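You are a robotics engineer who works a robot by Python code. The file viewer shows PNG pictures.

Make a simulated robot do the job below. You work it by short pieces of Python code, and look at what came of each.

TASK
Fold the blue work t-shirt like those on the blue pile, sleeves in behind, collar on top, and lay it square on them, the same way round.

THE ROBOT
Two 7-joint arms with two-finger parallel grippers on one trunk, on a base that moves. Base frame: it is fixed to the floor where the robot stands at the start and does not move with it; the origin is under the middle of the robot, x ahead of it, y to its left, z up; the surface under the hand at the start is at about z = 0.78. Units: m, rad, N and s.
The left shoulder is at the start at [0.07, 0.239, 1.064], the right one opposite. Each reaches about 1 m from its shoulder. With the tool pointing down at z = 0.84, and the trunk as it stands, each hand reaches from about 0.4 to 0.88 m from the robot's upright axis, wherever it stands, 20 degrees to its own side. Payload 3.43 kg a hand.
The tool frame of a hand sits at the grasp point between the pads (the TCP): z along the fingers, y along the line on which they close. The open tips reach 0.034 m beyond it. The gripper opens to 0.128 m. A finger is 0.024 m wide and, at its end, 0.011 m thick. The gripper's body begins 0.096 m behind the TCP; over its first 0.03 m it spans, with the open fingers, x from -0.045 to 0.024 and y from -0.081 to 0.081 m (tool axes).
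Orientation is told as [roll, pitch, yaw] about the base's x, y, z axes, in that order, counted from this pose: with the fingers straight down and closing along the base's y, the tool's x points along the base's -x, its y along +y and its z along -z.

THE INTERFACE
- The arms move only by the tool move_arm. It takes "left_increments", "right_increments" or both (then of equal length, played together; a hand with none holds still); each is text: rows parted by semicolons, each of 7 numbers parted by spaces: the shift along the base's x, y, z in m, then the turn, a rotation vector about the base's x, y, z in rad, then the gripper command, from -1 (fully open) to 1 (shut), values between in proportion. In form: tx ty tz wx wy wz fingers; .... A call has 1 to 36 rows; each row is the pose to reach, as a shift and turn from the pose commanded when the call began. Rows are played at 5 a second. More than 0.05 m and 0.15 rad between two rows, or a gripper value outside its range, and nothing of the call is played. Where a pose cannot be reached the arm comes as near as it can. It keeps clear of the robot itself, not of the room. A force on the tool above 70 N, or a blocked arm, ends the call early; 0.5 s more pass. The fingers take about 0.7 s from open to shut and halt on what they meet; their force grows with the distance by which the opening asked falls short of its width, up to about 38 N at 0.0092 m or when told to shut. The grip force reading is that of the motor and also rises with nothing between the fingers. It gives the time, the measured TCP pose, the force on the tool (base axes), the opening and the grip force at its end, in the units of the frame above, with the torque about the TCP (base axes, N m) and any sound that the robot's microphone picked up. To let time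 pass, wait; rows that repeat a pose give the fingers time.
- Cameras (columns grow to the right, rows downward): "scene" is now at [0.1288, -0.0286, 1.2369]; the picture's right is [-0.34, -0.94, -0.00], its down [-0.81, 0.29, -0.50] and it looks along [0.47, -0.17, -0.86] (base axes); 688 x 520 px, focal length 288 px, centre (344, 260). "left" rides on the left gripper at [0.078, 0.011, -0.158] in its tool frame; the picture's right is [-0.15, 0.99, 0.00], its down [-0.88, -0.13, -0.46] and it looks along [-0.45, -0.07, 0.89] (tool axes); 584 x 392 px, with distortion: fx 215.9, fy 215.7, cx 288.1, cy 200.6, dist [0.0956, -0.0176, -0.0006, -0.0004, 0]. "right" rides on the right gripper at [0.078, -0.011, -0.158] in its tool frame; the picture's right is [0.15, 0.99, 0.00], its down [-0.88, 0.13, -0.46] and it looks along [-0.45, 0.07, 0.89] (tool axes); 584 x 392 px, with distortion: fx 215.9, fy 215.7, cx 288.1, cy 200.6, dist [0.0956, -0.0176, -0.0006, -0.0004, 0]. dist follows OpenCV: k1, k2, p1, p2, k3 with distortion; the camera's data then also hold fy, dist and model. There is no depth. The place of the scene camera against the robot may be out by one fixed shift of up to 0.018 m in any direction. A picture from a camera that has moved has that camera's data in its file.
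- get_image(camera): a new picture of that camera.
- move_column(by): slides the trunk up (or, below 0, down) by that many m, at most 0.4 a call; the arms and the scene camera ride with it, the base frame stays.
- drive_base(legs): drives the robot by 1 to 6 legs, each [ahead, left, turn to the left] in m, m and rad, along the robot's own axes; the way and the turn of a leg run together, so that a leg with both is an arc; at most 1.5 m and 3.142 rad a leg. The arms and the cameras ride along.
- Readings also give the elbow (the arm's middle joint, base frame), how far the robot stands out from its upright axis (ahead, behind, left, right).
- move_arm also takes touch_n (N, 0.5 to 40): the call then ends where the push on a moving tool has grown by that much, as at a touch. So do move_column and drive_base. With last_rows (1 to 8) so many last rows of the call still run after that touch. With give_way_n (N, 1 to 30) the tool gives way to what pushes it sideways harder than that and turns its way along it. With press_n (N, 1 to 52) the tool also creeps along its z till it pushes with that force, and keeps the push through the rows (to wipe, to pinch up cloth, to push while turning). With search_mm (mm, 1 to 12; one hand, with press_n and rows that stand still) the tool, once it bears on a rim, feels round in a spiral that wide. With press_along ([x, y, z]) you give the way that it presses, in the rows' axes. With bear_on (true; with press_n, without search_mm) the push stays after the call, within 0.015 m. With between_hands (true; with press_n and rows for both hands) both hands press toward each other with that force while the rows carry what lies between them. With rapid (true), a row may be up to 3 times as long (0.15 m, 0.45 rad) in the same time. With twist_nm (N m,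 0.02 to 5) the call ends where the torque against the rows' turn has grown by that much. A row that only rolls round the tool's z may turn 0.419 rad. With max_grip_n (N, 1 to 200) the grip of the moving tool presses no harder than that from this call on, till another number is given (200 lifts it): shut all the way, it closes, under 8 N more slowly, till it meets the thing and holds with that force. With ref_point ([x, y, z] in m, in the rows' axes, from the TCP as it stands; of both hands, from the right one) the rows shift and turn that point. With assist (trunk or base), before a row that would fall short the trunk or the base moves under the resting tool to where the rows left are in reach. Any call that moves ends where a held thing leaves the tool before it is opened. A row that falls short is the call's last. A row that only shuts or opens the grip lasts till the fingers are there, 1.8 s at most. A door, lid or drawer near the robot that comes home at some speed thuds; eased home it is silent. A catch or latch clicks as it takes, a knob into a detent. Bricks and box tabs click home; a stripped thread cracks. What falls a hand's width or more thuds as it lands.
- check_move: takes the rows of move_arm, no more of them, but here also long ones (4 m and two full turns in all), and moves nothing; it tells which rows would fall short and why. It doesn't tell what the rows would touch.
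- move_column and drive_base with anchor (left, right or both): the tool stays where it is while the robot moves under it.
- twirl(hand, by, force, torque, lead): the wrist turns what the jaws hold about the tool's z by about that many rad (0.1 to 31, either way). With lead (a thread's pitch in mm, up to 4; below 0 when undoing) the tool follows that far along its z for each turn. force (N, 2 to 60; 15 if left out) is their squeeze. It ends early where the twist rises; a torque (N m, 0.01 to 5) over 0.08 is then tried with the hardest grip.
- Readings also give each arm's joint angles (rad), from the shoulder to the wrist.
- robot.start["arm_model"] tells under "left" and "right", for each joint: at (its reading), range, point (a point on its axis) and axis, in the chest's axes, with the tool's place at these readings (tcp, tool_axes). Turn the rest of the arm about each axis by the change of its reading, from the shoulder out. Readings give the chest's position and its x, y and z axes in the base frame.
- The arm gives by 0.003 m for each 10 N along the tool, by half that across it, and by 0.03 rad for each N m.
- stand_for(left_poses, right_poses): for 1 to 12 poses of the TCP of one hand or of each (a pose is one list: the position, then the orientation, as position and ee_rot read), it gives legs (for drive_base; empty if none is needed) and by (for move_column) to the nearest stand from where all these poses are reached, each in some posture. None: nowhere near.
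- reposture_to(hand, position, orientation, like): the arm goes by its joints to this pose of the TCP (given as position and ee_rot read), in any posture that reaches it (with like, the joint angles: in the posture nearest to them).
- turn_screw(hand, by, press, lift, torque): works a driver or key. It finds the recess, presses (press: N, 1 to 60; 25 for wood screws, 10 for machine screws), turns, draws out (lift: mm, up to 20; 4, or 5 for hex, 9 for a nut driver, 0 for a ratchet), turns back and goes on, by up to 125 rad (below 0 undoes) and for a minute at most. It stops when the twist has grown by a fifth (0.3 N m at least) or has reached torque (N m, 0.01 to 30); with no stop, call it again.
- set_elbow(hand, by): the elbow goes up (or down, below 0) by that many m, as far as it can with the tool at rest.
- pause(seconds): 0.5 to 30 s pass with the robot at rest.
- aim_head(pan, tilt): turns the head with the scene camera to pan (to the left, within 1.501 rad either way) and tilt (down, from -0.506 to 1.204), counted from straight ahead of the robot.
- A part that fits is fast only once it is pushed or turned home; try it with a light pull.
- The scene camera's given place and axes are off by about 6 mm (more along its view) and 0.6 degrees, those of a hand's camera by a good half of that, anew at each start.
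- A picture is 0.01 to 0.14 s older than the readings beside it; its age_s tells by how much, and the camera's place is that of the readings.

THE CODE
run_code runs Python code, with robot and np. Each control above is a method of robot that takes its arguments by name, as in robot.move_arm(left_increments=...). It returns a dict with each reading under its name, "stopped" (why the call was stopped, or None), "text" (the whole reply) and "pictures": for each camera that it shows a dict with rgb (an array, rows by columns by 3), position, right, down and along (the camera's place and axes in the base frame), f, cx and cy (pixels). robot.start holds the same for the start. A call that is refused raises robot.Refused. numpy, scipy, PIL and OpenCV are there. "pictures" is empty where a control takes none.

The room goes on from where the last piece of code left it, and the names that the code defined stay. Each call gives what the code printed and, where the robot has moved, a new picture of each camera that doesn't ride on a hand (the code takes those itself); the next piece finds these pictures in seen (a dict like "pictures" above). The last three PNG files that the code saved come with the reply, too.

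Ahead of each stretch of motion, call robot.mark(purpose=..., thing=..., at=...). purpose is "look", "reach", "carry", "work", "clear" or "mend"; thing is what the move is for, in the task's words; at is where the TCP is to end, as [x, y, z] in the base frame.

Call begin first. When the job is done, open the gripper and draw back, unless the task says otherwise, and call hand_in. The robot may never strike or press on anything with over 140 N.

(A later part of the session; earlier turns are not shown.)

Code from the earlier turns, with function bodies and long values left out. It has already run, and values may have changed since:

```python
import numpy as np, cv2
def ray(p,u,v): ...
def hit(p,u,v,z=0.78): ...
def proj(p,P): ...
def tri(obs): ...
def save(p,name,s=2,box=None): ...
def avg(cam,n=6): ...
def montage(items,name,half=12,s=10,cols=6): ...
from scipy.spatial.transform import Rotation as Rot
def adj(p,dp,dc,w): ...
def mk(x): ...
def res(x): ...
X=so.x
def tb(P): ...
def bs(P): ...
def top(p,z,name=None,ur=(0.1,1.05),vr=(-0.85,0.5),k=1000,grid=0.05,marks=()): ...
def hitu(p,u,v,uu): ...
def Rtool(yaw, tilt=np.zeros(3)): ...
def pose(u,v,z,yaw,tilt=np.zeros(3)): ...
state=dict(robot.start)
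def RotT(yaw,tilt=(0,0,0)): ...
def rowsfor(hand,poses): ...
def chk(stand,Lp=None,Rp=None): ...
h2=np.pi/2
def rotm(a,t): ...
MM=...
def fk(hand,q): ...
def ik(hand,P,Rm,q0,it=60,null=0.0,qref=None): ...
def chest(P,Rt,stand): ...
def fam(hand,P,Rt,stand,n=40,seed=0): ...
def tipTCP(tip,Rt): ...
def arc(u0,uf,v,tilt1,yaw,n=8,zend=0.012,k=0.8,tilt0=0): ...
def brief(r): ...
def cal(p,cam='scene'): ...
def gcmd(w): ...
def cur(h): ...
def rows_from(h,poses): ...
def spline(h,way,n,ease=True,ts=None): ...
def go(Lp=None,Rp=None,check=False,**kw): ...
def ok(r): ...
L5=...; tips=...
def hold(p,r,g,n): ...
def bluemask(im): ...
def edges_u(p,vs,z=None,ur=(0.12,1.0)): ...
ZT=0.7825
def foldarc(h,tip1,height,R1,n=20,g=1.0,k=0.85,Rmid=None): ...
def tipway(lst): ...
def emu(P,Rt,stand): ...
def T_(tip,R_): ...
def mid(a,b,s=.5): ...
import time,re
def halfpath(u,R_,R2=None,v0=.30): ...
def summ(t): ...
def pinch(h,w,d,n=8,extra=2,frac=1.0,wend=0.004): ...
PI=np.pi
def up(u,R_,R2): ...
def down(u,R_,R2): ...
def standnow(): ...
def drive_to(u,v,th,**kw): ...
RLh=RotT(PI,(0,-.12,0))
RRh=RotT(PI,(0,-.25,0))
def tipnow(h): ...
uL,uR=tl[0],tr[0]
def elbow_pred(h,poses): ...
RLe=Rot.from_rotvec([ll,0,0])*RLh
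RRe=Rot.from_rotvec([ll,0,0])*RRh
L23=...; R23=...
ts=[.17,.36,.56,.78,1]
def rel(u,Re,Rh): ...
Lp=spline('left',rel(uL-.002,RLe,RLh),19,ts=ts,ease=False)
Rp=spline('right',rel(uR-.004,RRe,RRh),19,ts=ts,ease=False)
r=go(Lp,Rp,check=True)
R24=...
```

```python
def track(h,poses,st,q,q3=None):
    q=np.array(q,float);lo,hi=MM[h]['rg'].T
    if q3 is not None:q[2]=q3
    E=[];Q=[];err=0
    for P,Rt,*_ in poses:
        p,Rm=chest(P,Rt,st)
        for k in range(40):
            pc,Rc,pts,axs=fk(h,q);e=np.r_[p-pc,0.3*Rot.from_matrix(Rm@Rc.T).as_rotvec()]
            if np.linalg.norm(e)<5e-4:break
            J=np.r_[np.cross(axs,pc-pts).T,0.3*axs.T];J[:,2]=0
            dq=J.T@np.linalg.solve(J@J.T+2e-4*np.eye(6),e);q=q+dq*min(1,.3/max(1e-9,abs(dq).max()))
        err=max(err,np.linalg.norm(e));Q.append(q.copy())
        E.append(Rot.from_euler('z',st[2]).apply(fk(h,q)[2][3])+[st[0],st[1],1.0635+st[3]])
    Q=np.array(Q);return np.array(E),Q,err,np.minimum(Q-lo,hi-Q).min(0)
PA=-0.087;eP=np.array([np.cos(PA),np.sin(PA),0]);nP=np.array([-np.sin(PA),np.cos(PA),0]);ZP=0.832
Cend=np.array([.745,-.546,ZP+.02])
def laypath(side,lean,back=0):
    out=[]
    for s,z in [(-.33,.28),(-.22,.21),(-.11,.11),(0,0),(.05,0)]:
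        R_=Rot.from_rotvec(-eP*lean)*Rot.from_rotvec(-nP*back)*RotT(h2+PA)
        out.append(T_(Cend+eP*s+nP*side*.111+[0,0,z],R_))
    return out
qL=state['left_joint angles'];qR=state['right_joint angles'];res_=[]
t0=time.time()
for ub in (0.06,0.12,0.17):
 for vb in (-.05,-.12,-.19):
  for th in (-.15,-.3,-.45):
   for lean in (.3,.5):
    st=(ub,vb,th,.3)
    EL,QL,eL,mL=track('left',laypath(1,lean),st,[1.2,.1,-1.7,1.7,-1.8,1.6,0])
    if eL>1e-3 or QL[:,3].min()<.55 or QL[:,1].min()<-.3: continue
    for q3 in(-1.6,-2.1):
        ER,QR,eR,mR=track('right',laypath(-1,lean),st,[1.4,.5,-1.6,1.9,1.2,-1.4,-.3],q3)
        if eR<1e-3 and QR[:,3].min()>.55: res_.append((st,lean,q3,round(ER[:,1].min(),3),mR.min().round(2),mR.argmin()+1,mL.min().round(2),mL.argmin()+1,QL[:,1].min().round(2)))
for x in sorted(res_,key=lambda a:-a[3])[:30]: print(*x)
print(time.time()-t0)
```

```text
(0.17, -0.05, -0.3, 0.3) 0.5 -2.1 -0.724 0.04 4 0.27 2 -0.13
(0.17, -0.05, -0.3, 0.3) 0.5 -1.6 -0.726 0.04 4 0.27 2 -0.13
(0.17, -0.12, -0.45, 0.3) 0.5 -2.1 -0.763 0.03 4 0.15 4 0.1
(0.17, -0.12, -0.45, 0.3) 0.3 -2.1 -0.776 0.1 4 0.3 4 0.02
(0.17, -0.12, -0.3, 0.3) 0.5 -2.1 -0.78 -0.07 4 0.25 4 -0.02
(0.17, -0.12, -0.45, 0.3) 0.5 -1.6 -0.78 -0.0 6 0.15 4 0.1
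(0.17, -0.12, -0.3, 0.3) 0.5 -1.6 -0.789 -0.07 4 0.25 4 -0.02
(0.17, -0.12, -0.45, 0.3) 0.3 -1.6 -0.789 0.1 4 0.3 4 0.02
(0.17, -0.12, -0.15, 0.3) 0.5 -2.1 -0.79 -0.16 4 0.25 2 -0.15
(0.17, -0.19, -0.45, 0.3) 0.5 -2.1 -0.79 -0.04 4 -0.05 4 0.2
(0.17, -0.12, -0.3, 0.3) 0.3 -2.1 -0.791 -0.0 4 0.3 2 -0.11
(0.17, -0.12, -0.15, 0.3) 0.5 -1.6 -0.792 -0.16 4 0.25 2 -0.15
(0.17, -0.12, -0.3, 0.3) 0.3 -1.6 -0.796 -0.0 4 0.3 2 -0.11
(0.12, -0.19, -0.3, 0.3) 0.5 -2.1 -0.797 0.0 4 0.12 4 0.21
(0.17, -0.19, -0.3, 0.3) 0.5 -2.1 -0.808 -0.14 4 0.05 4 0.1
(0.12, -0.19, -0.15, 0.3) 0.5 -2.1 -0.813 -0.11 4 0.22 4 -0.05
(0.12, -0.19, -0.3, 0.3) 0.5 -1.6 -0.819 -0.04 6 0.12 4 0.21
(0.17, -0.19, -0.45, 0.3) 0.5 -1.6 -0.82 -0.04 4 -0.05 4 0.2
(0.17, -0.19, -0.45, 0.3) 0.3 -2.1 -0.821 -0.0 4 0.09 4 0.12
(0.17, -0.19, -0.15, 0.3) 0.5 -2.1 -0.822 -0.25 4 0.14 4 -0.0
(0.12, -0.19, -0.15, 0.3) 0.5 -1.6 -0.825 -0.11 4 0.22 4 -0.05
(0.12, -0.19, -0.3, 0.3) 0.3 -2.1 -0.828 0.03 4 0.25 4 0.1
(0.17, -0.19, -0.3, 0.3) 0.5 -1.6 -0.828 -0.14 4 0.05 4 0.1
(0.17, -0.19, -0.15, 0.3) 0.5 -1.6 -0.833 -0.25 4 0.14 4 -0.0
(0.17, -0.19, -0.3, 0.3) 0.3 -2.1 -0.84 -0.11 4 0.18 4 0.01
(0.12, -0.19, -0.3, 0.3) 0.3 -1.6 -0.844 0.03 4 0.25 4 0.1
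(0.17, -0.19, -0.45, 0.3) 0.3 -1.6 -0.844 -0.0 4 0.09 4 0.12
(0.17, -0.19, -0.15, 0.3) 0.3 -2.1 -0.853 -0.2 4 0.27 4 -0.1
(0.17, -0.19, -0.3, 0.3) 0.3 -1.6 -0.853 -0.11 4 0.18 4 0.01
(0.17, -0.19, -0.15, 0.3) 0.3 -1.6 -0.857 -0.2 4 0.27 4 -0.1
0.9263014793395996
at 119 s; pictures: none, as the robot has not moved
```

```python
def Rlay(lean,back): return Rot.from_rotvec(-eP*lean)*Rot.from_rotvec(-nP*back)*RotT(h2+PA)
def laypath(side,lean,b0,b1):
    out=[]
    for s,z,f in [(-.33,.28,0),(-.22,.21,.25),(-.11,.11,.6),(0,0,.95),(.035,0,1)]:
        out.append(T_(Cend+eP*s+nP*side*.111+[0,0,z],Rlay(lean,b0+(b1-b0)*f)))
    return out
res_=[];t0=time.time()
for h in (.22,.3):
 for ub in (0.0,0.06,0.12,0.17):
  for vb in (0,-.05,-.10,-.15):
   for th in (-.15,-.3,-.45):
    for lean in (.3,.5):
     for b0,b1 in [(-.5,0.1),(-.7,.1),(-.5,.3)]:
      st=(ub,vb,th,h)
      EL,QL,eL,mL=track('left',laypath(1,lean,b0,b1),st,[1.2,.1,-1.7,1.7,-1.8,1.6,0])
      if eL>1e-3 or QL[:,3].min()<.5 or QL[:,1].min()<-.25 or mL.min()<.1: continue
      for q3 in(-1.6,-2.2):
        ER,QR,eR,mR=track('right',laypath(-1,lean,b0,b1),st,[1.4,.5,-1.6,1.9,1.2,-1.4,-.3],q3)
        if eR<1e-3 and QR[:,3].min()>.5 and mR.min()>.1: res_.append((st,lean,b0,b1,q3,round(ER[:,1].min(),3),mR.min().round(2),mR.argmin()+1,mL.min().round(2),mL.argmin()+1,QL[:,1].min().round(2)))
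for x in sorted(res_,key=lambda a:-a[5])[:40]: print(*x)
print(time.time()-t0)
```

```text
(0.12, 0, -0.45, 0.22) 0.3 -0.5 0.3 -2.2 -0.622 0.12 6 0.36 2 -0.04
(0.12, 0, -0.45, 0.3) 0.5 -0.5 0.3 -2.2 -0.624 0.17 6 0.42 2 0.02
(0.06, -0.05, -0.45, 0.22) 0.5 -0.5 0.3 -2.2 -0.625 0.11 6 0.58 2 0.18
(0.12, 0, -0.45, 0.3) 0.3 -0.5 0.3 -2.2 -0.631 0.22 6 0.28 2 -0.12
(0.17, 0, -0.45, 0.3) 0.5 -0.5 0.1 -2.2 -0.642 0.14 6 0.43 2 0.03
(0.17, 0, -0.45, 0.3) 0.5 -0.5 0.3 -2.2 -0.642 0.14 6 0.46 2 0.05
(0.17, 0, -0.45, 0.3) 0.3 -0.5 0.1 -2.2 -0.648 0.2 6 0.28 2 -0.12
(0.17, 0, -0.45, 0.3) 0.3 -0.5 0.3 -2.2 -0.648 0.2 6 0.33 2 -0.07
(0.06, -0.1, -0.45, 0.22) 0.5 -0.5 0.3 -2.2 -0.656 0.14 6 0.68 4 0.31
(0.12, -0.05, -0.45, 0.22) 0.3 -0.5 0.1 -2.2 -0.662 0.15 6 0.47 2 0.07
(0.12, -0.05, -0.45, 0.22) 0.3 -0.5 0.3 -2.2 -0.662 0.15 6 0.51 2 0.11
(0.12, -0.05, -0.45, 0.3) 0.5 -0.5 0.3 -2.2 -0.662 0.18 6 0.57 2 0.17
(0.06, -0.1, -0.45, 0.22) 0.3 -0.5 0.3 -2.2 -0.671 0.19 6 0.6 2 0.2
(0.12, -0.05, -0.45, 0.3) 0.3 -0.5 0.3 -2.2 -0.672 0.25 6 0.45 2 0.05
(0.17, -0.05, -0.45, 0.22) 0.3 -0.5 0.1 -2.2 -0.68 0.13 6 0.47 2 0.07
(0.17, -0.05, -0.45, 0.22) 0.3 -0.5 0.3 -2.2 -0.68 0.13 6 0.47 2 0.07
(0.17, -0.05, -0.45, 0.3) 0.3 -0.7 0.1 -2.2 -0.68 0.11 6 0.46 2 0.05
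(0.17, -0.05, -0.45, 0.3) 0.5 -0.5 0.1 -2.2 -0.681 0.16 6 0.56 2 0.16
(0.17, -0.05, -0.45, 0.3) 0.5 -0.5 0.3 -2.2 -0.681 0.16 6 0.54 5 0.16
(0.06, -0.15, -0.45, 0.22) 0.5 -0.5 0.3 -2.2 -0.683 0.18 6 0.55 4 0.43
(0.0, -0.15, -0.3, 0.22) 0.5 -0.5 0.3 -2.2 -0.684 0.11 6 0.53 2 0.13
(0.12, -0.1, -0.45, 0.22) 0.5 -0.5 0.1 -2.2 -0.684 0.14 6 0.55 4 0.32
(0.12, -0.1, -0.45, 0.22) 0.5 -0.5 0.3 -2.2 -0.684 0.14 6 0.55 4 0.32
(0.12, -0.05, -0.3, 0.3) 0.5 -0.5 0.1 -2.2 -0.685 0.11 6 0.26 2 -0.14
(0.12, -0.05, -0.3, 0.3) 0.5 -0.5 0.3 -2.2 -0.685 0.11 6 0.34 2 -0.06
(0.17, -0.05, -0.45, 0.3) 0.3 -0.5 0.1 -2.2 -0.69 0.23 6 0.46 2 0.05
(0.17, -0.05, -0.45, 0.3) 0.3 -0.5 0.3 -2.2 -0.69 0.23 6 0.47 2 0.06
(0.06, -0.1, -0.3, 0.3) 0.5 -0.5 0.3 -2.2 -0.693 0.17 6 0.41 2 0.01
(0.06, -0.15, -0.45, 0.3) 0.5 -0.5 0.3 -2.2 -0.693 0.25 6 0.54 4 0.38
(0.12, -0.05, -0.3, 0.3) 0.3 -0.5 0.3 -2.2 -0.695 0.18 6 0.21 2 -0.2
(0.12, -0.1, -0.45, 0.3) 0.5 -0.5 0.1 -2.2 -0.695 0.21 6 0.54 4 0.27
(0.12, -0.1, -0.45, 0.3) 0.5 -0.5 0.3 -2.2 -0.695 0.21 6 0.54 4 0.29
(0.12, -0.1, -0.45, 0.22) 0.3 -0.5 0.1 -2.2 -0.698 0.2 6 0.61 2 0.21
(0.12, -0.1, -0.45, 0.22) 0.3 -0.5 0.3 -2.2 -0.698 0.2 6 0.62 2 0.22
(0.06, -0.1, -0.3, 0.22) 0.3 -0.5 0.3 -2.2 -0.701 0.13 6 0.36 2 -0.04
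(0.06, -0.15, -0.45, 0.22) 0.3 -0.5 0.3 -2.2 -0.702 0.24 6 0.66 4 0.33
(0.0, -0.15, -0.3, 0.22) 0.3 -0.5 0.3 -2.2 -0.703 0.18 6 0.41 2 0.01
(0.17, -0.1, -0.45, 0.22) 0.5 -0.5 0.1 -2.2 -0.704 0.13 6 0.46 4 0.26
(0.17, -0.1, -0.45, 0.22) 0.5 -0.5 0.3 -2.2 -0.704 0.13 6 0.46 4 0.26
(0.06, -0.1, -0.3, 0.3) 0.3 -0.5 0.3 -2.2 -0.709 0.24 6 0.28 2 -0.12
10.660258769989014
at 119 s; pictures: none, as the robot has not moved
```

```python
res_=[];t0=time.time()
for h in (.24,.3):
 for ub,vb in [(0.0,-.05),(.05,-.05),(.1,-.06),(.14,-.07),(0.05,-.1),(.1,-.11),(0,-.12)]:
   for th in (-.45,-.6,-.75,-.9):
    for lean in (.3,.45,.6):
     for b0,b1 in [(-.3,0.1),(-.5,0.1),(-.3,.3),(-.5,.3)]:
      st=(ub,vb,th,h)
      EL,QL,eL,mL=track('left',laypath(1,lean,b0,b1),st,[1.2,.3,-1.7,1.7,-1.8,1.6,0])
      if eL>1e-3 or QL[:,3].min()<.5 or QL[:,1].min()<-.25 or mL.min()<.1: continue
      for q3 in(-1.6,-2.1):
        ER,QR,eR,mR=track('right',laypath(-1,lean,b0,b1),st,[1.4,.5,-1.6,1.9,1.2,-1.4,-.3],q3)
        if eR<1e-3 and QR[:,3].min()>.5 and mR.min()>.1: res_.append((st,lean,b0,b1,q3,round(ER[:,1].min(),3),mR.min().round(2),mR.argmin()+1,mL.min().round(2),mL.argmin()+1,QR[:,3].min().round(2)))
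for q3 in (-1.6,-2.1):
    for x in sorted([r for r in res_ if r[4]==q3],key=lambda a:-a[5])[:22]: print(*x)
    print()
print(time.time()-t0)
```

```text
(0.14, -0.07, -0.75, 0.24) 0.6 -0.5 0.3 -2.1 -0.62 0.12 6 0.29 4 0.61
(0.14, -0.07, -0.75, 0.24) 0.45 -0.5 0.3 -2.1 -0.628 0.18 6 0.38 4 0.58
(0.14, -0.07, -0.75, 0.24) 0.6 -0.3 0.3 -2.1 -0.63 0.21 2 0.18 4 0.61
(0.1, -0.06, -0.6, 0.24) 0.45 -0.5 0.3 -2.1 -0.636 0.13 6 0.6 4 0.52
(0.14, -0.07, -0.75, 0.24) 0.45 -0.3 0.3 -2.1 -0.639 0.25 2 0.28 4 0.58
(0.1, -0.06, -0.6, 0.24) 0.6 -0.3 0.3 -2.1 -0.641 0.2 6 0.39 4 0.55
(0.1, -0.06, -0.6, 0.24) 0.45 -0.3 0.3 -2.1 -0.65 0.27 6 0.48 4 0.52
(0.14, -0.07, -0.6, 0.3) 0.6 -0.5 0.3 -2.1 -0.66 0.11 6 0.42 4 0.74
(0.14, -0.07, -0.6, 0.24) 0.45 -0.5 0.3 -2.1 -0.661 0.13 6 0.5 4 0.91
(0.14, -0.07, -0.6, 0.24) 0.6 -0.3 0.3 -2.1 -0.662 0.19 6 0.3 4 0.92
(0.14, -0.07, -0.6, 0.24) 0.3 -0.5 0.3 -2.1 -0.669 0.18 6 0.6 4 0.87
(0.1, -0.11, -0.6, 0.24) 0.45 -0.5 0.3 -2.1 -0.669 0.16 6 0.46 4 0.7
(0.1, -0.11, -0.6, 0.24) 0.6 -0.3 0.3 -2.1 -0.669 0.23 6 0.25 4 0.7
(0.14, -0.07, -0.6, 0.3) 0.45 -0.5 0.3 -2.1 -0.669 0.18 6 0.5 4 0.74
(0.1, -0.06, -0.45, 0.24) 0.6 -0.3 0.3 -2.1 -0.67 0.13 6 0.51 4 0.89
(0.05, -0.1, -0.45, 0.24) 0.45 -0.5 0.3 -2.1 -0.67 0.1 6 0.67 2 0.55
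(0.14, -0.07, -0.6, 0.24) 0.45 -0.3 0.3 -2.1 -0.671 0.27 6 0.39 4 0.91
(0.05, -0.1, -0.45, 0.24) 0.6 -0.3 0.3 -2.1 -0.672 0.16 6 0.5 4 0.54
(0.1, -0.06, -0.45, 0.3) 0.45 -0.5 0.3 -2.1 -0.672 0.14 6 0.56 2 0.7
(0.1, -0.06, -0.45, 0.24) 0.3 -0.5 0.3 -2.1 -0.673 0.12 6 0.51 2 0.83
(0.14, -0.07, -0.6, 0.3) 0.6 -0.3 0.3 -2.1 -0.673 0.22 6 0.29 4 0.74
(0.1, -0.06, -0.45, 0.3) 0.6 -0.3 0.3 -2.1 -0.676 0.17 6 0.5 4 0.7

27.89923405647278
at 119 s; pictures: none, as the robot has not moved
```

```python
def lp(side,lean,lst): return [T_(Cend+eP*s+nP*side*.111+[0,0,z],Rlay(lean,b)) for s,z,b in lst]
NA=lambda b:[(-.33,.28,b),(-.24,.225,b),(-.15,.145,0.1)]
FB=lambda b:[(-.15,.145,0.1),(-.07,.07,b),(0,0,b),(.035,0,b)]
def ev(st,lean,lst):
    EL,QL,eL,mL=track('left',lp(1,lean,lst),st,[1.2,.3,-1.7,1.7,-1.8,1.6,0])
    if eL>1e-3 or QL[:,3].min()<.5 or QL[:,1].min()<-.2 or mL.min()<.1: return None
    ER,QR,eR,mR=track('right',lp(-1,lean,lst),st,[1.4,.5,-1.6,1.9,1.2,-1.4,-.3],-1.6)
    if eR>1e-3 or QR[:,3].min()<.5 or mR.min()<.1: return None
    return round(ER[:,1].min(),3),mR.min().round(2),mR.argmin()+1,mL.min().round(2),mL.argmin()+1,QR[:,3].min().round(2),QL[:,1].min().round(2)
for nm,path,ubs in [('A',NA,(-.14,-.08,-.02,.04)),('B',FB,(.05,.1,.14))]:
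    out=[]
    for ub in ubs:
      for vb in(0,-.06,-.12):
        for th in(-.3,-.45,-.6):
          for lean in(.3,.5):
            for b in((-.2,0.1) if nm=='A' else (.1,.3)):
                x=ev((ub,vb,th,.3),lean,path(b))
                if x: out.append(((ub,vb,th),lean,b,*x))
    for x in sorted(out,key=lambda a:-a[3])[:16]: print(nm,*x)
cL5=adj(L5,0,X[9:12],X[12:15])
for z in(0,.25,.45): print(z,[tb(hit(cL5,u/2,v/2,z))[:2] for u,v in[(1100,320),(1088,470),(1152,160)]])
```

```text
A (-0.02, 0, -0.6) 0.3 -0.2 -0.596 0.15 6 0.66 2 0.6 0.26
A (-0.08, 0, -0.45) 0.5 0.1 -0.623 0.28 6 0.52 2 0.53 0.12
A (-0.02, 0, -0.45) 0.3 -0.2 -0.623 0.13 6 0.43 2 0.93 0.03
A (-0.02, 0, -0.6) 0.5 0.1 -0.625 0.28 6 0.6 4 0.74 0.33
A (0.04, 0, -0.6) 0.3 -0.2 -0.625 0.14 6 0.63 2 1.04 0.23
A (-0.02, 0, -0.6) 0.3 0.1 -0.632 0.4 6 0.63 2 0.6 0.22
A (-0.08, 0, -0.3) 0.5 0.1 -0.641 0.25 6 0.24 2 0.88 -0.16
A (-0.08, -0.06, -0.45) 0.3 -0.2 -0.642 0.12 6 0.56 2 0.67 0.16
A (0.04, 0, -0.6) 0.5 0.1 -0.644 0.25 6 0.51 4 1.13 0.25
A (-0.02, 0, -0.45) 0.5 0.1 -0.645 0.24 6 0.55 2 1.02 0.15
A (0.04, 0, -0.45) 0.3 -0.2 -0.647 0.12 6 0.44 2 1.24 0.04
A (-0.02, -0.06, -0.6) 0.3 -0.2 -0.649 0.13 6 0.73 4 0.84 0.41
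A (0.04, 0, -0.6) 0.3 0.1 -0.65 0.38 6 0.55 2 1.04 0.15
A (-0.02, 0, -0.45) 0.3 0.1 -0.652 0.37 6 0.43 2 0.93 0.03
A (-0.02, 0, -0.3) 0.5 0.1 -0.659 0.22 6 0.33 2 1.22 -0.07
A (0.04, 0, -0.45) 0.5 0.1 -0.661 0.22 6 0.49 2 1.32 0.08
B (0.14, 0, -0.45) 0.5 0.3 -0.634 0.41 6 0.44 2 0.82 0.04
B (0.14, 0, -0.45) 0.3 0.3 -0.643 0.55 6 0.31 2 0.75 -0.09
B (0.14, -0.06, -0.6) 0.5 0.3 -0.66 0.34 6 0.4 5 0.71 0.41
B (0.1, -0.06, -0.45) 0.5 0.3 -0.666 0.35 6 0.53 5 0.71 0.18
B (0.14, -0.06, -0.6) 0.3 0.3 -0.674 0.49 6 0.58 5 0.66 0.31
B (0.1, -0.06, -0.45) 0.3 0.3 -0.68 0.5 6 0.47 2 0.66 0.07
B (0.14, -0.06, -0.45) 0.5 0.1 -0.682 0.32 6 0.58 2 0.63 0.18
B (0.14, -0.06, -0.45) 0.5 0.3 -0.682 0.32 6 0.46 5 0.98 0.2
B (0.1, -0.06, -0.3) 0.5 0.3 -0.685 0.34 6 0.35 2 0.97 -0.05
B (0.14, -0.06, -0.45) 0.3 0.1 -0.696 0.48 6 0.46 2 0.55 0.06
B (0.14, -0.06, -0.45) 0.3 0.3 -0.696 0.48 6 0.5 2 0.95 0.09
B (0.1, -0.06, -0.3) 0.3 0.3 -0.698 0.5 6 0.21 2 0.94 -0.19
B (0.14, -0.06, -0.3) 0.5 0.1 -0.699 0.32 6 0.34 2 0.92 -0.06
B (0.14, -0.06, -0.3) 0.5 0.3 -0.699 0.32 6 0.39 2 1.18 -0.01
B (0.14, -0.12, -0.6) 0.5 0.3 -0.703 0.25 6 0.35 5 0.86 0.55
B (0.05, -0.12, -0.3) 0.5 0.3 -0.705 0.3 6 0.45 2 0.76 0.05
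0 [array([-0.886,  0.582]), array([-1.005,  1.005]), array([-0.854,  0.27 ])]
0.25 [array([-0.611,  0.461]), array([-0.7  ,  0.778]), array([-0.587,  0.228])]
0.45 [array([-0.391,  0.364]), array([-0.457,  0.595]), array([-0.374,  0.194])]
at 119 s; pictures: none, as the robot has not moved
```

```python
Cc=np.array([.521,-.526,ZP+.02])
def lp2(side,lean,b0,b1):
    return [T_(Cc+eP*s+nP*side*.111+[0,0,z],Rlay(lean,b0+(b1-b0)*f)) for s,z,f in [(.29,.29,0),(.2,.2,.25),(.1,.11,.6),(0,0,.95),(-.035,0,1)]]
out=[];t0=time.time()
for ub in (-.12,-.06,0,.06):
  for vb in(0,-.06,-.12):
    for th in(-.2,-.35,-.5,-.65):
      for b0,b1 in[(.7,0),(.7,-.25),(.9,-.1),(.5,-.25)]:
        st=(ub,vb,th,.3);best=None
        for lL in(.3,.55):
            EL,QL,eL,mL=track('left',lp2(1,lL,b0,b1),st,[1.2,.3,-1.7,1.7,-1.8,1.6,0])
            if not(eL>1e-3 or QL[:,3].min()<.5 or QL[:,1].min()<-.2 or mL.min()<.1): best=(lL,mL.min().round(2),mL.argmin()+1,QL[:,1].min().round(2));break
        if not best: continue
        for lR in(.25,.45):
          for q3 in(-1.6,-2.1):
            ER,QR,eR,mR=track('right',lp2(-1,lR,b0,b1),st,[1.4,.5,-1.6,1.9,1.2,-1.4,-.3],q3)
            if eR>1e-3 or QR[:,3].min()<.5 or mR.min()<.1: continue
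            out.append((st,b0,b1,lR,q3,round(ER[:,1].min(),3),mR.min().round(2),mR.argmin()+1,QR[:,3].min().round(2),*best))
for q3 in(-1.6,-2.1):
    for x in sorted([o for o in out if o[4]==q3],key=lambda a:-a[5])[:20]: print(*x)
    print()
print(time.time()-t0)
```

```text
(0.06, 0, -0.65, 0.3) 0.7 -0.25 0.45 -1.6 -0.537 0.41 6 0.69 0.3 0.61 5 0.26
(0.06, 0, -0.65, 0.3) 0.7 -0.25 0.25 -1.6 -0.543 0.47 4 0.51 0.3 0.61 5 0.26
(-0.06, -0.06, -0.35, 0.3) 0.7 -0.25 0.45 -1.6 -0.558 0.41 6 0.5 0.55 0.4 2 0.0
(0, 0, -0.5, 0.3) 0.9 -0.1 0.45 -1.6 -0.562 0.52 6 0.77 0.3 0.41 5 0.02
(0, 0, -0.35, 0.3) 0.7 -0.25 0.45 -1.6 -0.564 0.42 6 0.85 0.55 0.3 2 -0.1
(0.06, 0, -0.5, 0.3) 0.5 -0.25 0.45 -1.6 -0.564 0.39 6 0.69 0.3 0.45 2 0.05
(0.06, 0, -0.65, 0.3) 0.9 -0.1 0.45 -1.6 -0.57 0.49 6 0.91 0.3 0.35 5 0.26
(0, 0, -0.5, 0.3) 0.9 -0.1 0.25 -1.6 -0.571 0.61 6 0.67 0.3 0.41 5 0.02
(0, 0, -0.35, 0.3) 0.7 -0.25 0.25 -1.6 -0.572 0.51 6 0.73 0.55 0.3 2 -0.1
(0.06, 0, -0.65, 0.3) 0.7 0 0.45 -1.6 -0.572 0.51 2 0.69 0.3 0.61 5 0.25
(0, -0.06, -0.65, 0.3) 0.9 -0.1 0.45 -1.6 -0.575 0.43 2 0.66 0.3 0.34 5 0.42
(0.06, 0, -0.5, 0.3) 0.7 -0.25 0.45 -1.6 -0.577 0.39 6 0.98 0.3 0.46 2 0.05
(0.06, 0, -0.65, 0.3) 0.9 -0.1 0.25 -1.6 -0.578 0.58 6 0.81 0.3 0.35 5 0.26
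(0.06, -0.06, -0.65, 0.3) 0.5 -0.25 0.45 -1.6 -0.579 0.32 6 0.52 0.3 0.8 6 0.4
(0, -0.06, -0.5, 0.3) 0.7 -0.25 0.45 -1.6 -0.58 0.37 6 0.74 0.3 0.6 2 0.2
(0, -0.12, -0.65, 0.3) 0.7 -0.25 0.45 -1.6 -0.581 0.26 2 0.53 0.3 0.6 5 0.55
(0.06, 0, -0.5, 0.3) 0.7 -0.25 0.25 -1.6 -0.584 0.47 6 0.88 0.3 0.46 2 0.05
(0.06, 0, -0.65, 0.3) 0.7 0 0.25 -1.6 -0.585 0.47 4 0.51 0.3 0.61 5 0.25
(0, -0.06, -0.65, 0.3) 0.9 -0.1 0.25 -1.6 -0.588 0.42 2 0.55 0.3 0.34 5 0.42
(0, -0.06, -0.5, 0.3) 0.7 -0.25 0.25 -1.6 -0.592 0.45 6 0.63 0.3 0.6 2 0.2

(0.06, 0, -0.65, 0.3) 0.7 -0.25 0.45 -2.1 -0.527 0.47 3 0.69 0.3 0.61 5 0.26
(0.06, 0, -0.65, 0.3) 0.7 -0.25 0.25 -2.1 -0.535 0.45 2 0.51 0.3 0.61 5 0.26
(-0.06, -0.06, -0.35, 0.3) 0.7 -0.25 0.45 -2.1 -0.547 0.47 3 0.5 0.55 0.4 2 0.0
(0, 0, -0.35, 0.3) 0.7 -0.25 0.45 -2.1 -0.552 0.47 3 0.85 0.55 0.3 2 -0.1
(0, 0, -0.5, 0.3) 0.9 -0.1 0.45 -2.1 -0.552 0.47 3 0.78 0.3 0.41 5 0.02
(0.06, 0, -0.65, 0.3) 0.9 -0.1 0.45 -2.1 -0.561 0.47 3 0.91 0.3 0.35 5 0.26
(0, 0, -0.5, 0.3) 0.9 -0.1 0.25 -2.1 -0.562 0.47 3 0.67 0.3 0.41 5 0.02
(0.06, 0, -0.5, 0.3) 0.5 -0.25 0.45 -2.1 -0.562 0.47 3 0.69 0.3 0.45 2 0.05
(0, 0, -0.35, 0.3) 0.7 -0.25 0.25 -2.1 -0.563 0.47 3 0.73 0.55 0.3 2 -0.1
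(0, -0.06, -0.65, 0.3) 0.9 -0.1 0.45 -2.1 -0.565 0.39 2 0.66 0.3 0.34 5 0.42
(0.06, 0, -0.5, 0.3) 0.7 -0.25 0.45 -2.1 -0.565 0.47 3 0.99 0.3 0.46 2 0.05
(0, -0.06, -0.5, 0.3) 0.7 -0.25 0.45 -2.1 -0.566 0.47 3 0.74 0.3 0.6 2 0.2
(0, -0.12, -0.65, 0.3) 0.7 -0.25 0.45 -2.1 -0.569 0.23 2 0.53 0.3 0.6 5 0.55
(0.06, 0, -0.65, 0.3) 0.9 -0.1 0.25 -2.1 -0.57 0.47 3 0.81 0.3 0.35 5 0.26
(0.06, 0, -0.65, 0.3) 0.7 0 0.45 -2.1 -0.574 0.47 3 0.69 0.3 0.61 5 0.25
(0.06, 0, -0.5, 0.3) 0.7 -0.25 0.25 -2.1 -0.576 0.47 3 0.88 0.3 0.46 2 0.05
(0, -0.06, -0.65, 0.3) 0.9 -0.1 0.25 -2.1 -0.578 0.39 2 0.55 0.3 0.34 5 0.42
(0.06, -0.06, -0.65, 0.3) 0.5 -0.25 0.45 -2.1 -0.578 0.29 2 0.51 0.3 0.8 6 0.4
(0.06, -0.06, -0.65, 0.3) 0.7 -0.25 0.45 -2.1 -0.579 0.47 3 0.9 0.3 0.58 5 0.4
(0, -0.06, -0.5, 0.3) 0.7 -0.25 0.25 -2.1 -0.581 0.47 3 0.63 0.3 0.6 2 0.2

12.200176239013672
at 119 s; pictures: none, as the robot has not moved
```

```python
top(cal(R24,'right'),0.795,'c.png',ur=(0.5,0.9),vr=(-0.6,0.05),k=1800)
H0=RotT(PI);g50=gcmd(.05)
Lp=spline('left',tipway([((.433,-.28,ZT+.07),H0,g50),((.433,-.29,ZT+.045),H0,g50)]),7)
Rp=spline('right',tipway([((.655,-.28,ZT+.07),H0,g50),((.655,-.287,ZT+.045),H0,g50)]),7)
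robot.mark(purpose="reach",thing="folded blue work t-shirt: both shoulder corners, all layers",at=list(bs([.433,-.29,.822])))
r=go(Lp,Rp,check=True)
if ok(r):
    go(Lp,Rp)
    L25=avg('left',3);R25=avg('right',3)
    top(cal(L25,'left'),0.792,'a.png',ur=(0.36,0.6),vr=(-0.42,-0.15),k=3200,marks=tips('left'))
    top(cal(R25,'right'),0.792,'b.png',ur=(0.55,0.79),vr=(-0.42,-0.15),k=3200,marks=tips('right'))
```

```text
check: every row is in reach
t 121.2 stopped: None
  left tb [ 0.433 -0.29   0.861] F [ 0.5 -0.  -0.1] w 0.0503 gf 0.1 q [ 0.98 -0.21 -1.74  1.53 -2.14  1.53  1.61] el [0.41 0.05 1.13]
  right tb [ 0.655 -0.287  0.862] F [-0.5  0.   0.1] w 0.0507 gf 0.0 q [ 1.1   0.74 -1.58  1.65  1.18 -1.27 -1.96] el [ 0.5  -0.57  1.21]
   {"left joints allow a turn about the tool's z of": [4.712, -1.571], "right joints allow a turn about the tool's z of": [5.585, -1.047], 'robot x, y, heading': [-0.0163, -0.154, -0.14], 'chest position': [-0.012, -0.156, 1.3637]}
at 121 s; pictures: scene, c.png, a.png, b.png
```

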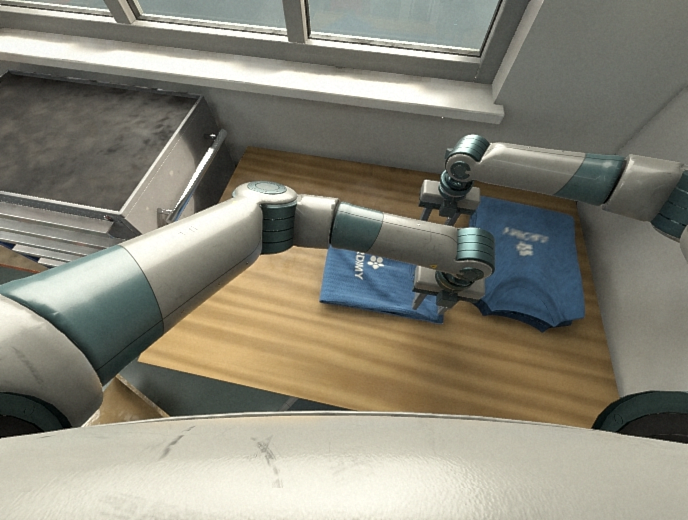

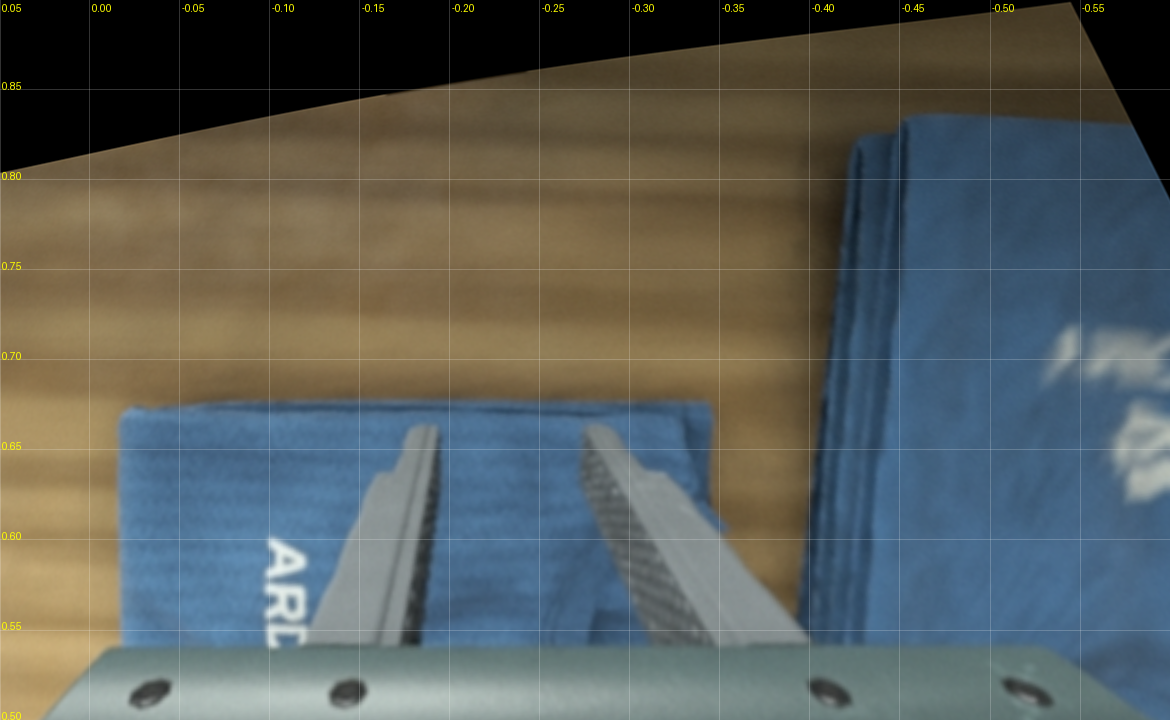

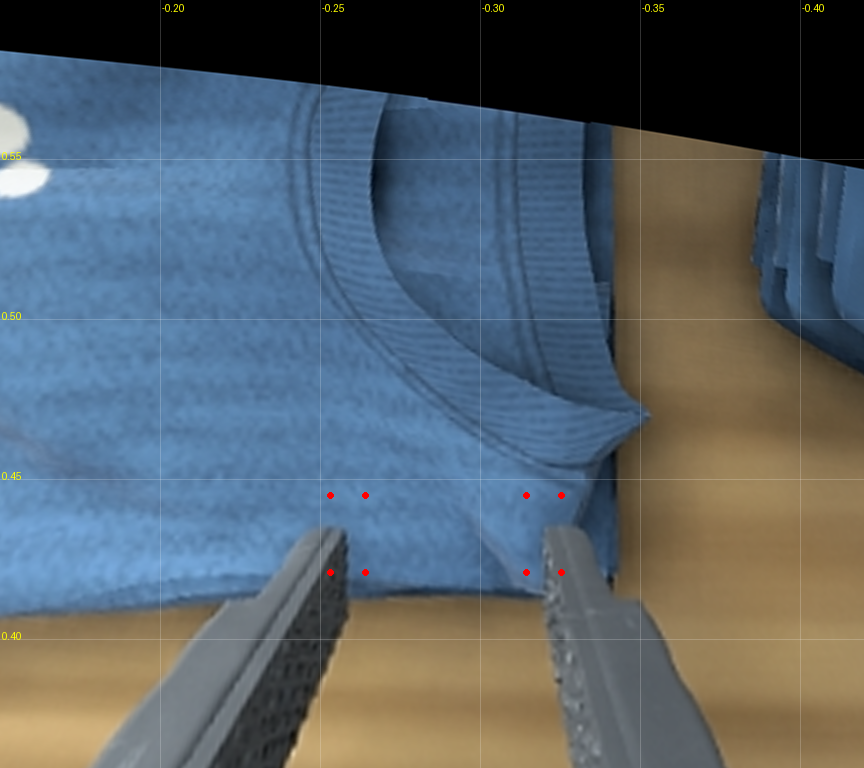

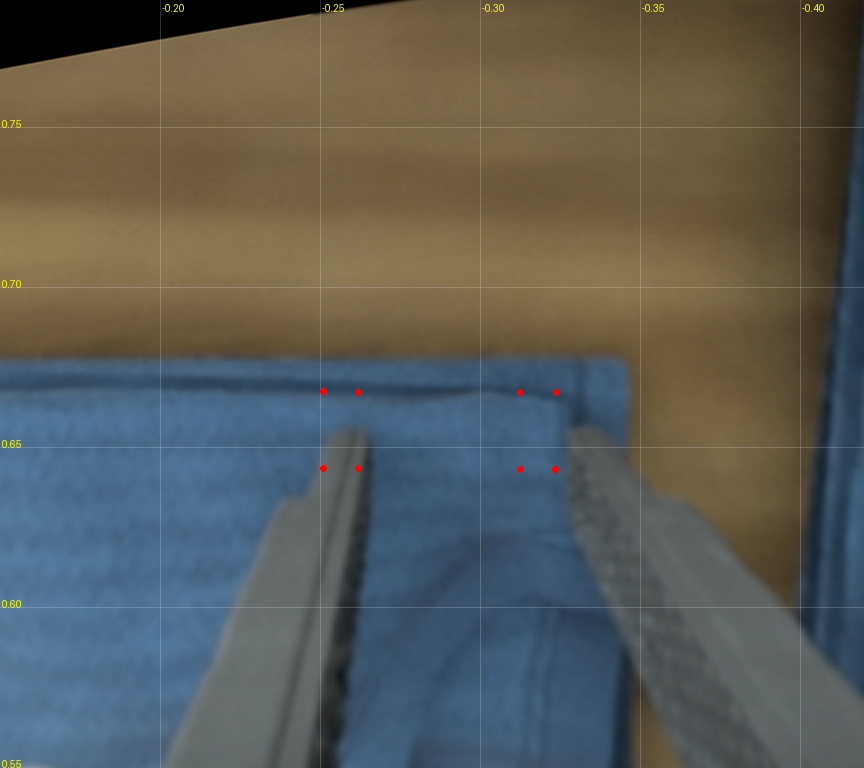

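```python
Lp=spline('left',tipway([((.434,-.285,ZT+.018),H0,g50)]),4)
Rp=spline('right',tipway([((.651,-.283,ZT+.018),H0,g50)]),4)
go(Lp+hold(Lp[-1][0]-[0,0,.004],H0,g50,7),Rp+hold(Rp[-1][0]-[0,0,.004],H0,g50,7),check=True)
go(Lp,Rp)
r=go(hold(Lp[-1][0]-[0,0,.004],H0,g50,7),hold(Rp[-1][0]-[0,0,.004],H0,g50,7),press_n=9,press_along=[0,0,-1])
if r['stopped'] is None and min(state['left_force'][2],state['right_force'][2])>5:
    go(pinch('left',.05,[0,1,0],wend=.011,extra=3),pinch('right',.05,[0,1,0],wend=.011,extra=3),press_n=9,press_along=[0,0,-1])
L26=avg('left',2);R26=avg('right',2);save(L26,'a.png');save(R26,'b.png')
```

```text
check: every row is in reach
t 122.5 stopped: None
  left tb [ 0.434 -0.284  0.835] F [0.3 0.3 0.2] w 0.0503 gf 0.0 q [ 0.96 -0.2  -1.76  1.5  -2.17  1.48  1.58] el [0.41 0.05 1.12]
  right tb [ 0.651 -0.283  0.835] F [-0.2  0.3  0.4] w 0.0499 gf 0.0 q [ 1.06  0.71 -1.59  1.61  1.15 -1.24 -1.98] el [ 0.5  -0.56  1.2 ]
   {"left joints allow a turn about the tool's z of": [4.712, -1.745], "right joints allow a turn about the tool's z of": [5.585, -1.047], 'robot x, y, heading': [-0.0163, -0.154, -0.14], 'chest position': [-0.012, -0.1558, 1.3637]}
t 124.4 stopped: None
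  left tb [ 0.434 -0.285  0.823] F [-0.4  1.   7.4] w 0.0503 gf 0.0 q [ 0.94 -0.2  -1.77  1.47 -2.19  1.46  1.57] el [0.4  0.05 1.12]
  right tb [ 0.651 -0.283  0.824] F [-0.4  0.2  8.1] w 0.0499 gf 0.2 q [ 1.04  0.7  -1.6   1.58  1.14 -1.22 -1.98] el [ 0.5  -0.56  1.19]
   {"left joints allow a turn about the tool's z of": [4.712, -1.745], "right joints allow a turn about the tool's z of": [5.585, -1.047], 'robot x, y, heading': [-0.0163, -0.154, -0.14], 'chest position': [-0.0135, -0.1549, 1.3638]}
t 131.7 stopped: None
  left tb [ 0.434 -0.268  0.823] F [ 0.6 -2.9  8.6] w 0.0086 gf 11.7 q [ 0.95 -0.16 -1.78  1.52 -2.2   1.46  1.57] el [0.4  0.07 1.12]
  right tb [ 0.651 -0.264  0.823] F [ 0.5 -2.6  9.3] w 0.0082 gf 7.7 q [ 1.05  0.66 -1.59  1.56  1.13 -1.24 -1.95] el [ 0.5  -0.54  1.18]
   {"left joints allow a turn about the tool's z of": [4.712, -1.745], "right joints allow a turn about the tool's z of": [5.585, -1.047], 'robot x, y, heading': [-0.0163, -0.154, -0.14], 'chest position': [-0.0137, -0.1555, 1.3638]}
at 132 s; pictures: scene, a.png, b.png
```

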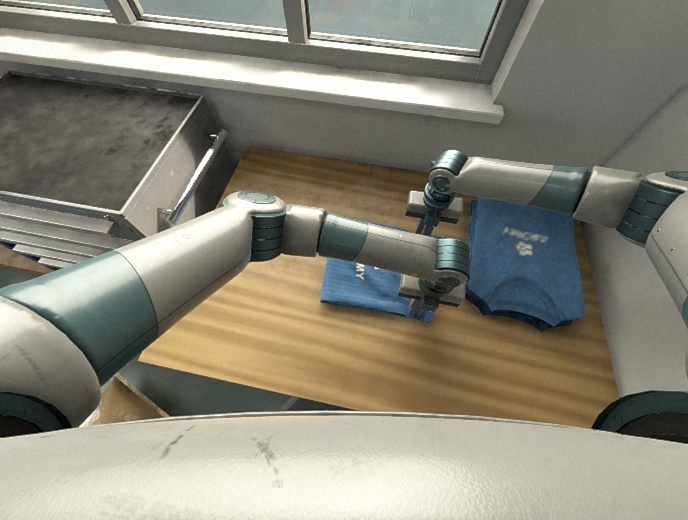

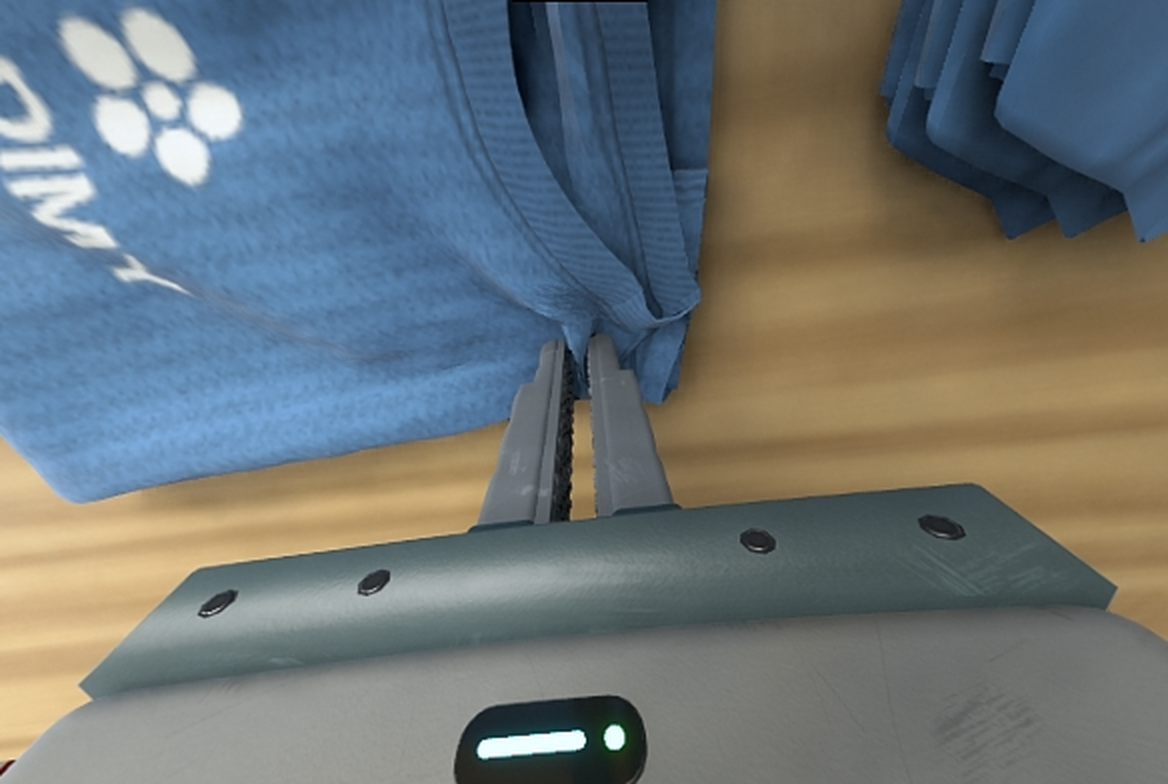

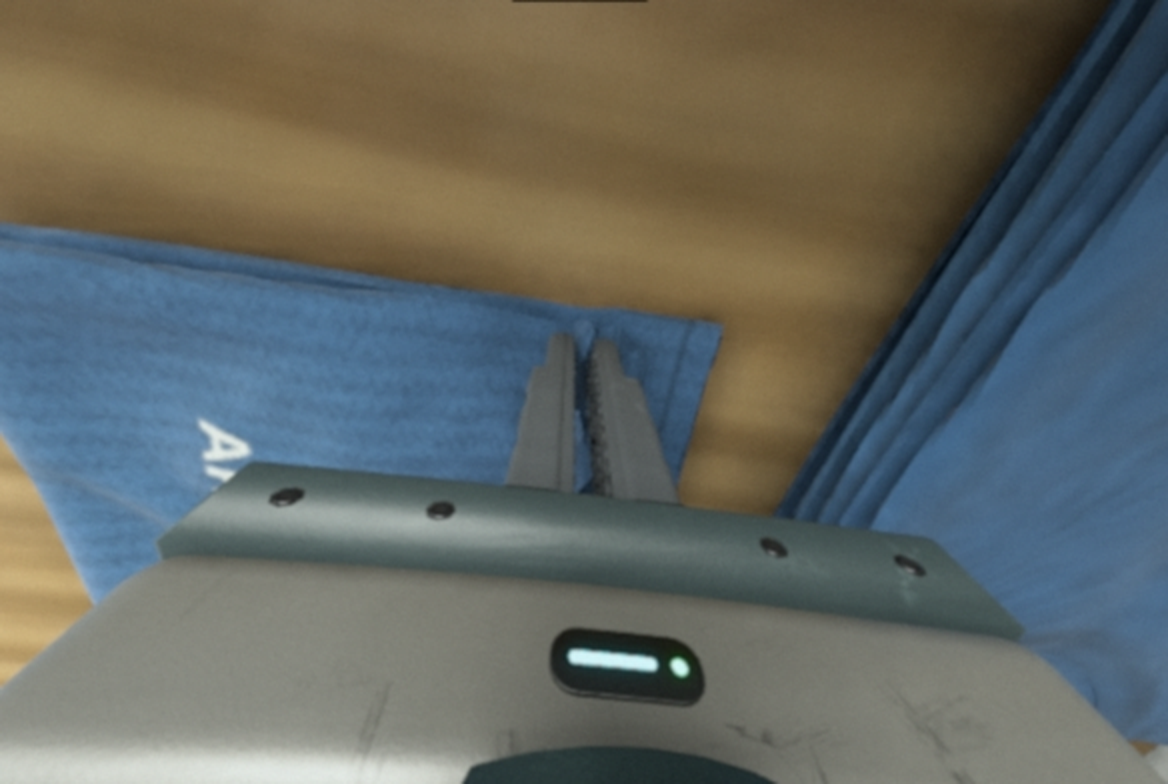

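```python
R26=avg('right',6);L26=avg('left',4)
top(cal(L26,'left'),0.79,'a.png',ur=(0.36,0.6),vr=(-0.42,-0.15),k=3200)
top(cal(R26,'right'),0.79,'b.png',ur=(0.55,0.79),vr=(-0.42,-0.15),k=3200)
save(R26,'c.png',8,(220,130,390,260))
```

```text
at 132 s; pictures: a.png, b.png, c.png
```

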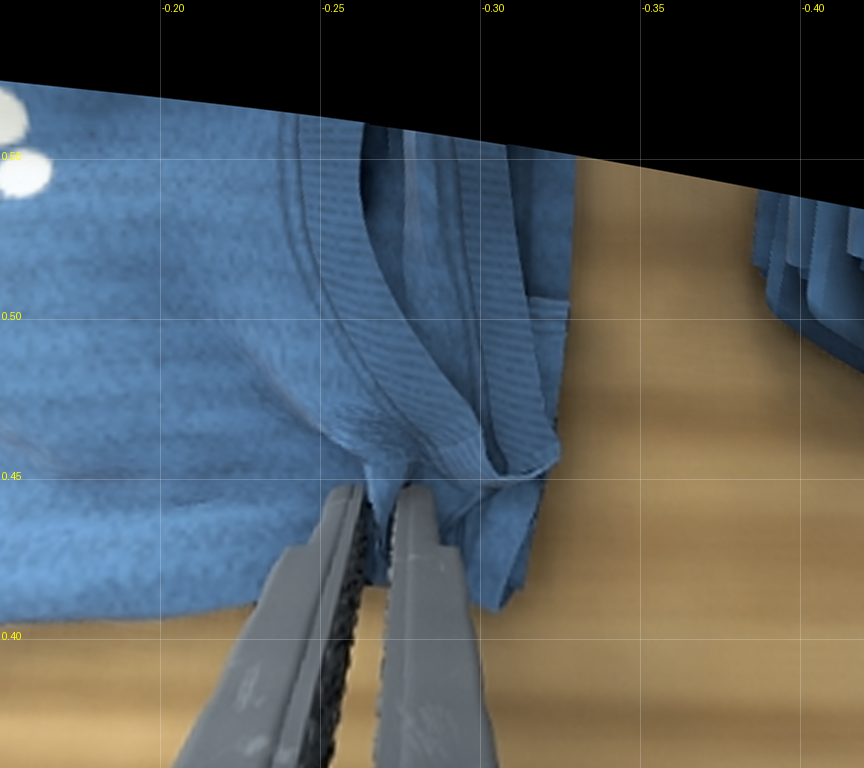

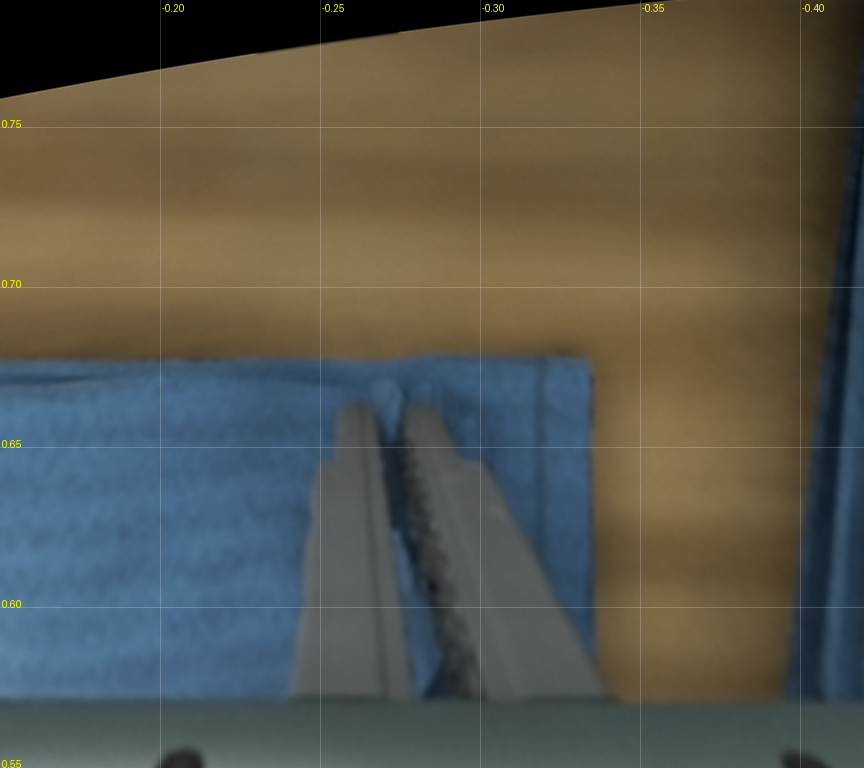

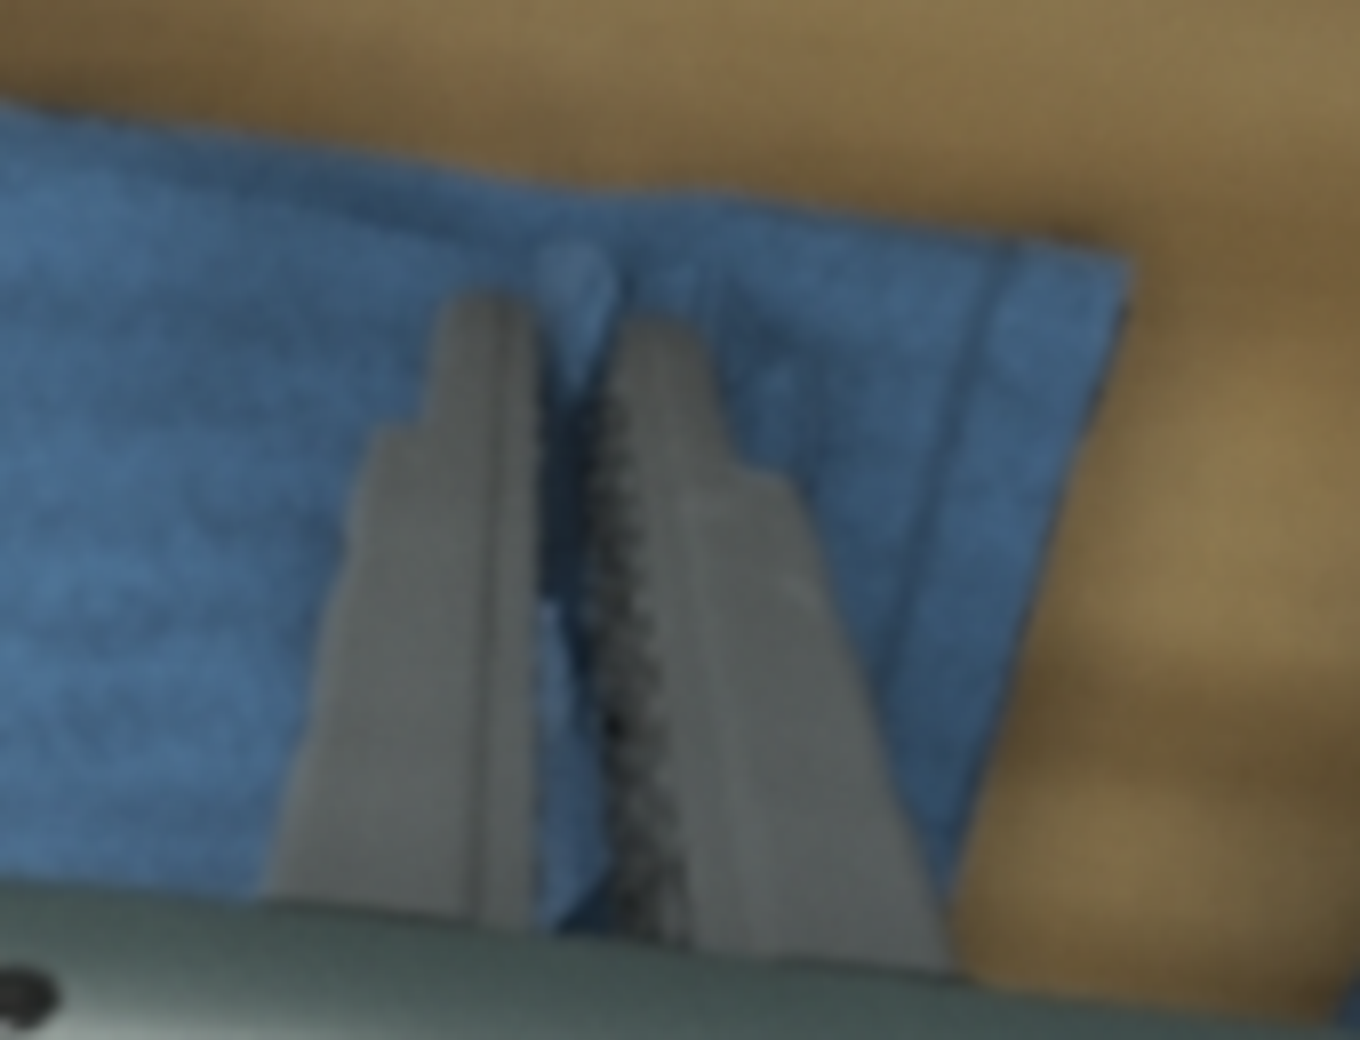

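```python
tl,tr=tipnow('left'),tipnow('right');print(tl,tr)
Lp=spline('left',tipway([((tl[0],tl[1]+.002,ZT+.02),H0,1),((tl[0],tl[1]+.012,ZT+.05),H0,1)]),7)
Rp=spline('right',tipway([((tr[0],tr[1]+.002,ZT+.02),H0,1),((tr[0],tr[1]+.012,ZT+.05),H0,1)]),7)
robot.mark(purpose="carry",thing="folded blue work t-shirt, onto the blue pile",at=list(bs([.53,-.415,.886])))
go(Lp,Rp)
L27=avg('left',3);R27=avg('right',4);S27=avg('scene',4)
save(L27,'a.png',5,(170,60,420,260));save(R27,'b.png',5,(170,100,420,260));save(S27,'c.png',8,(350,200,490,340))
```

```text
[ 0.434 -0.268  0.789] [ 0.652 -0.265  0.789]
t 133.9 stopped: None
  left tb [ 0.434 -0.254  0.862] F [ 0.6  0.2 -0.3] w 0.0078 gf 9.0 q [ 1.   -0.13 -1.73  1.62 -2.15  1.53  1.61] el [0.42 0.08 1.13]
  right tb [ 0.651 -0.252  0.863] F [-0.2  0.  -0.6] w 0.0047 gf 38.2 q [ 1.1   0.67 -1.57  1.64  1.17 -1.31 -1.92] el [ 0.51 -0.54  1.2 ]
   {"left joints allow a turn about the tool's z of": [4.887, -1.745], "right joints allow a turn about the tool's z of": [5.411, -1.047], 'robot x, y, heading': [-0.0163, -0.154, -0.14], 'chest position': [-0.0118, -0.1556, 1.3637]}
at 134 s; pictures: scene, a.png, b.png, c.png
```

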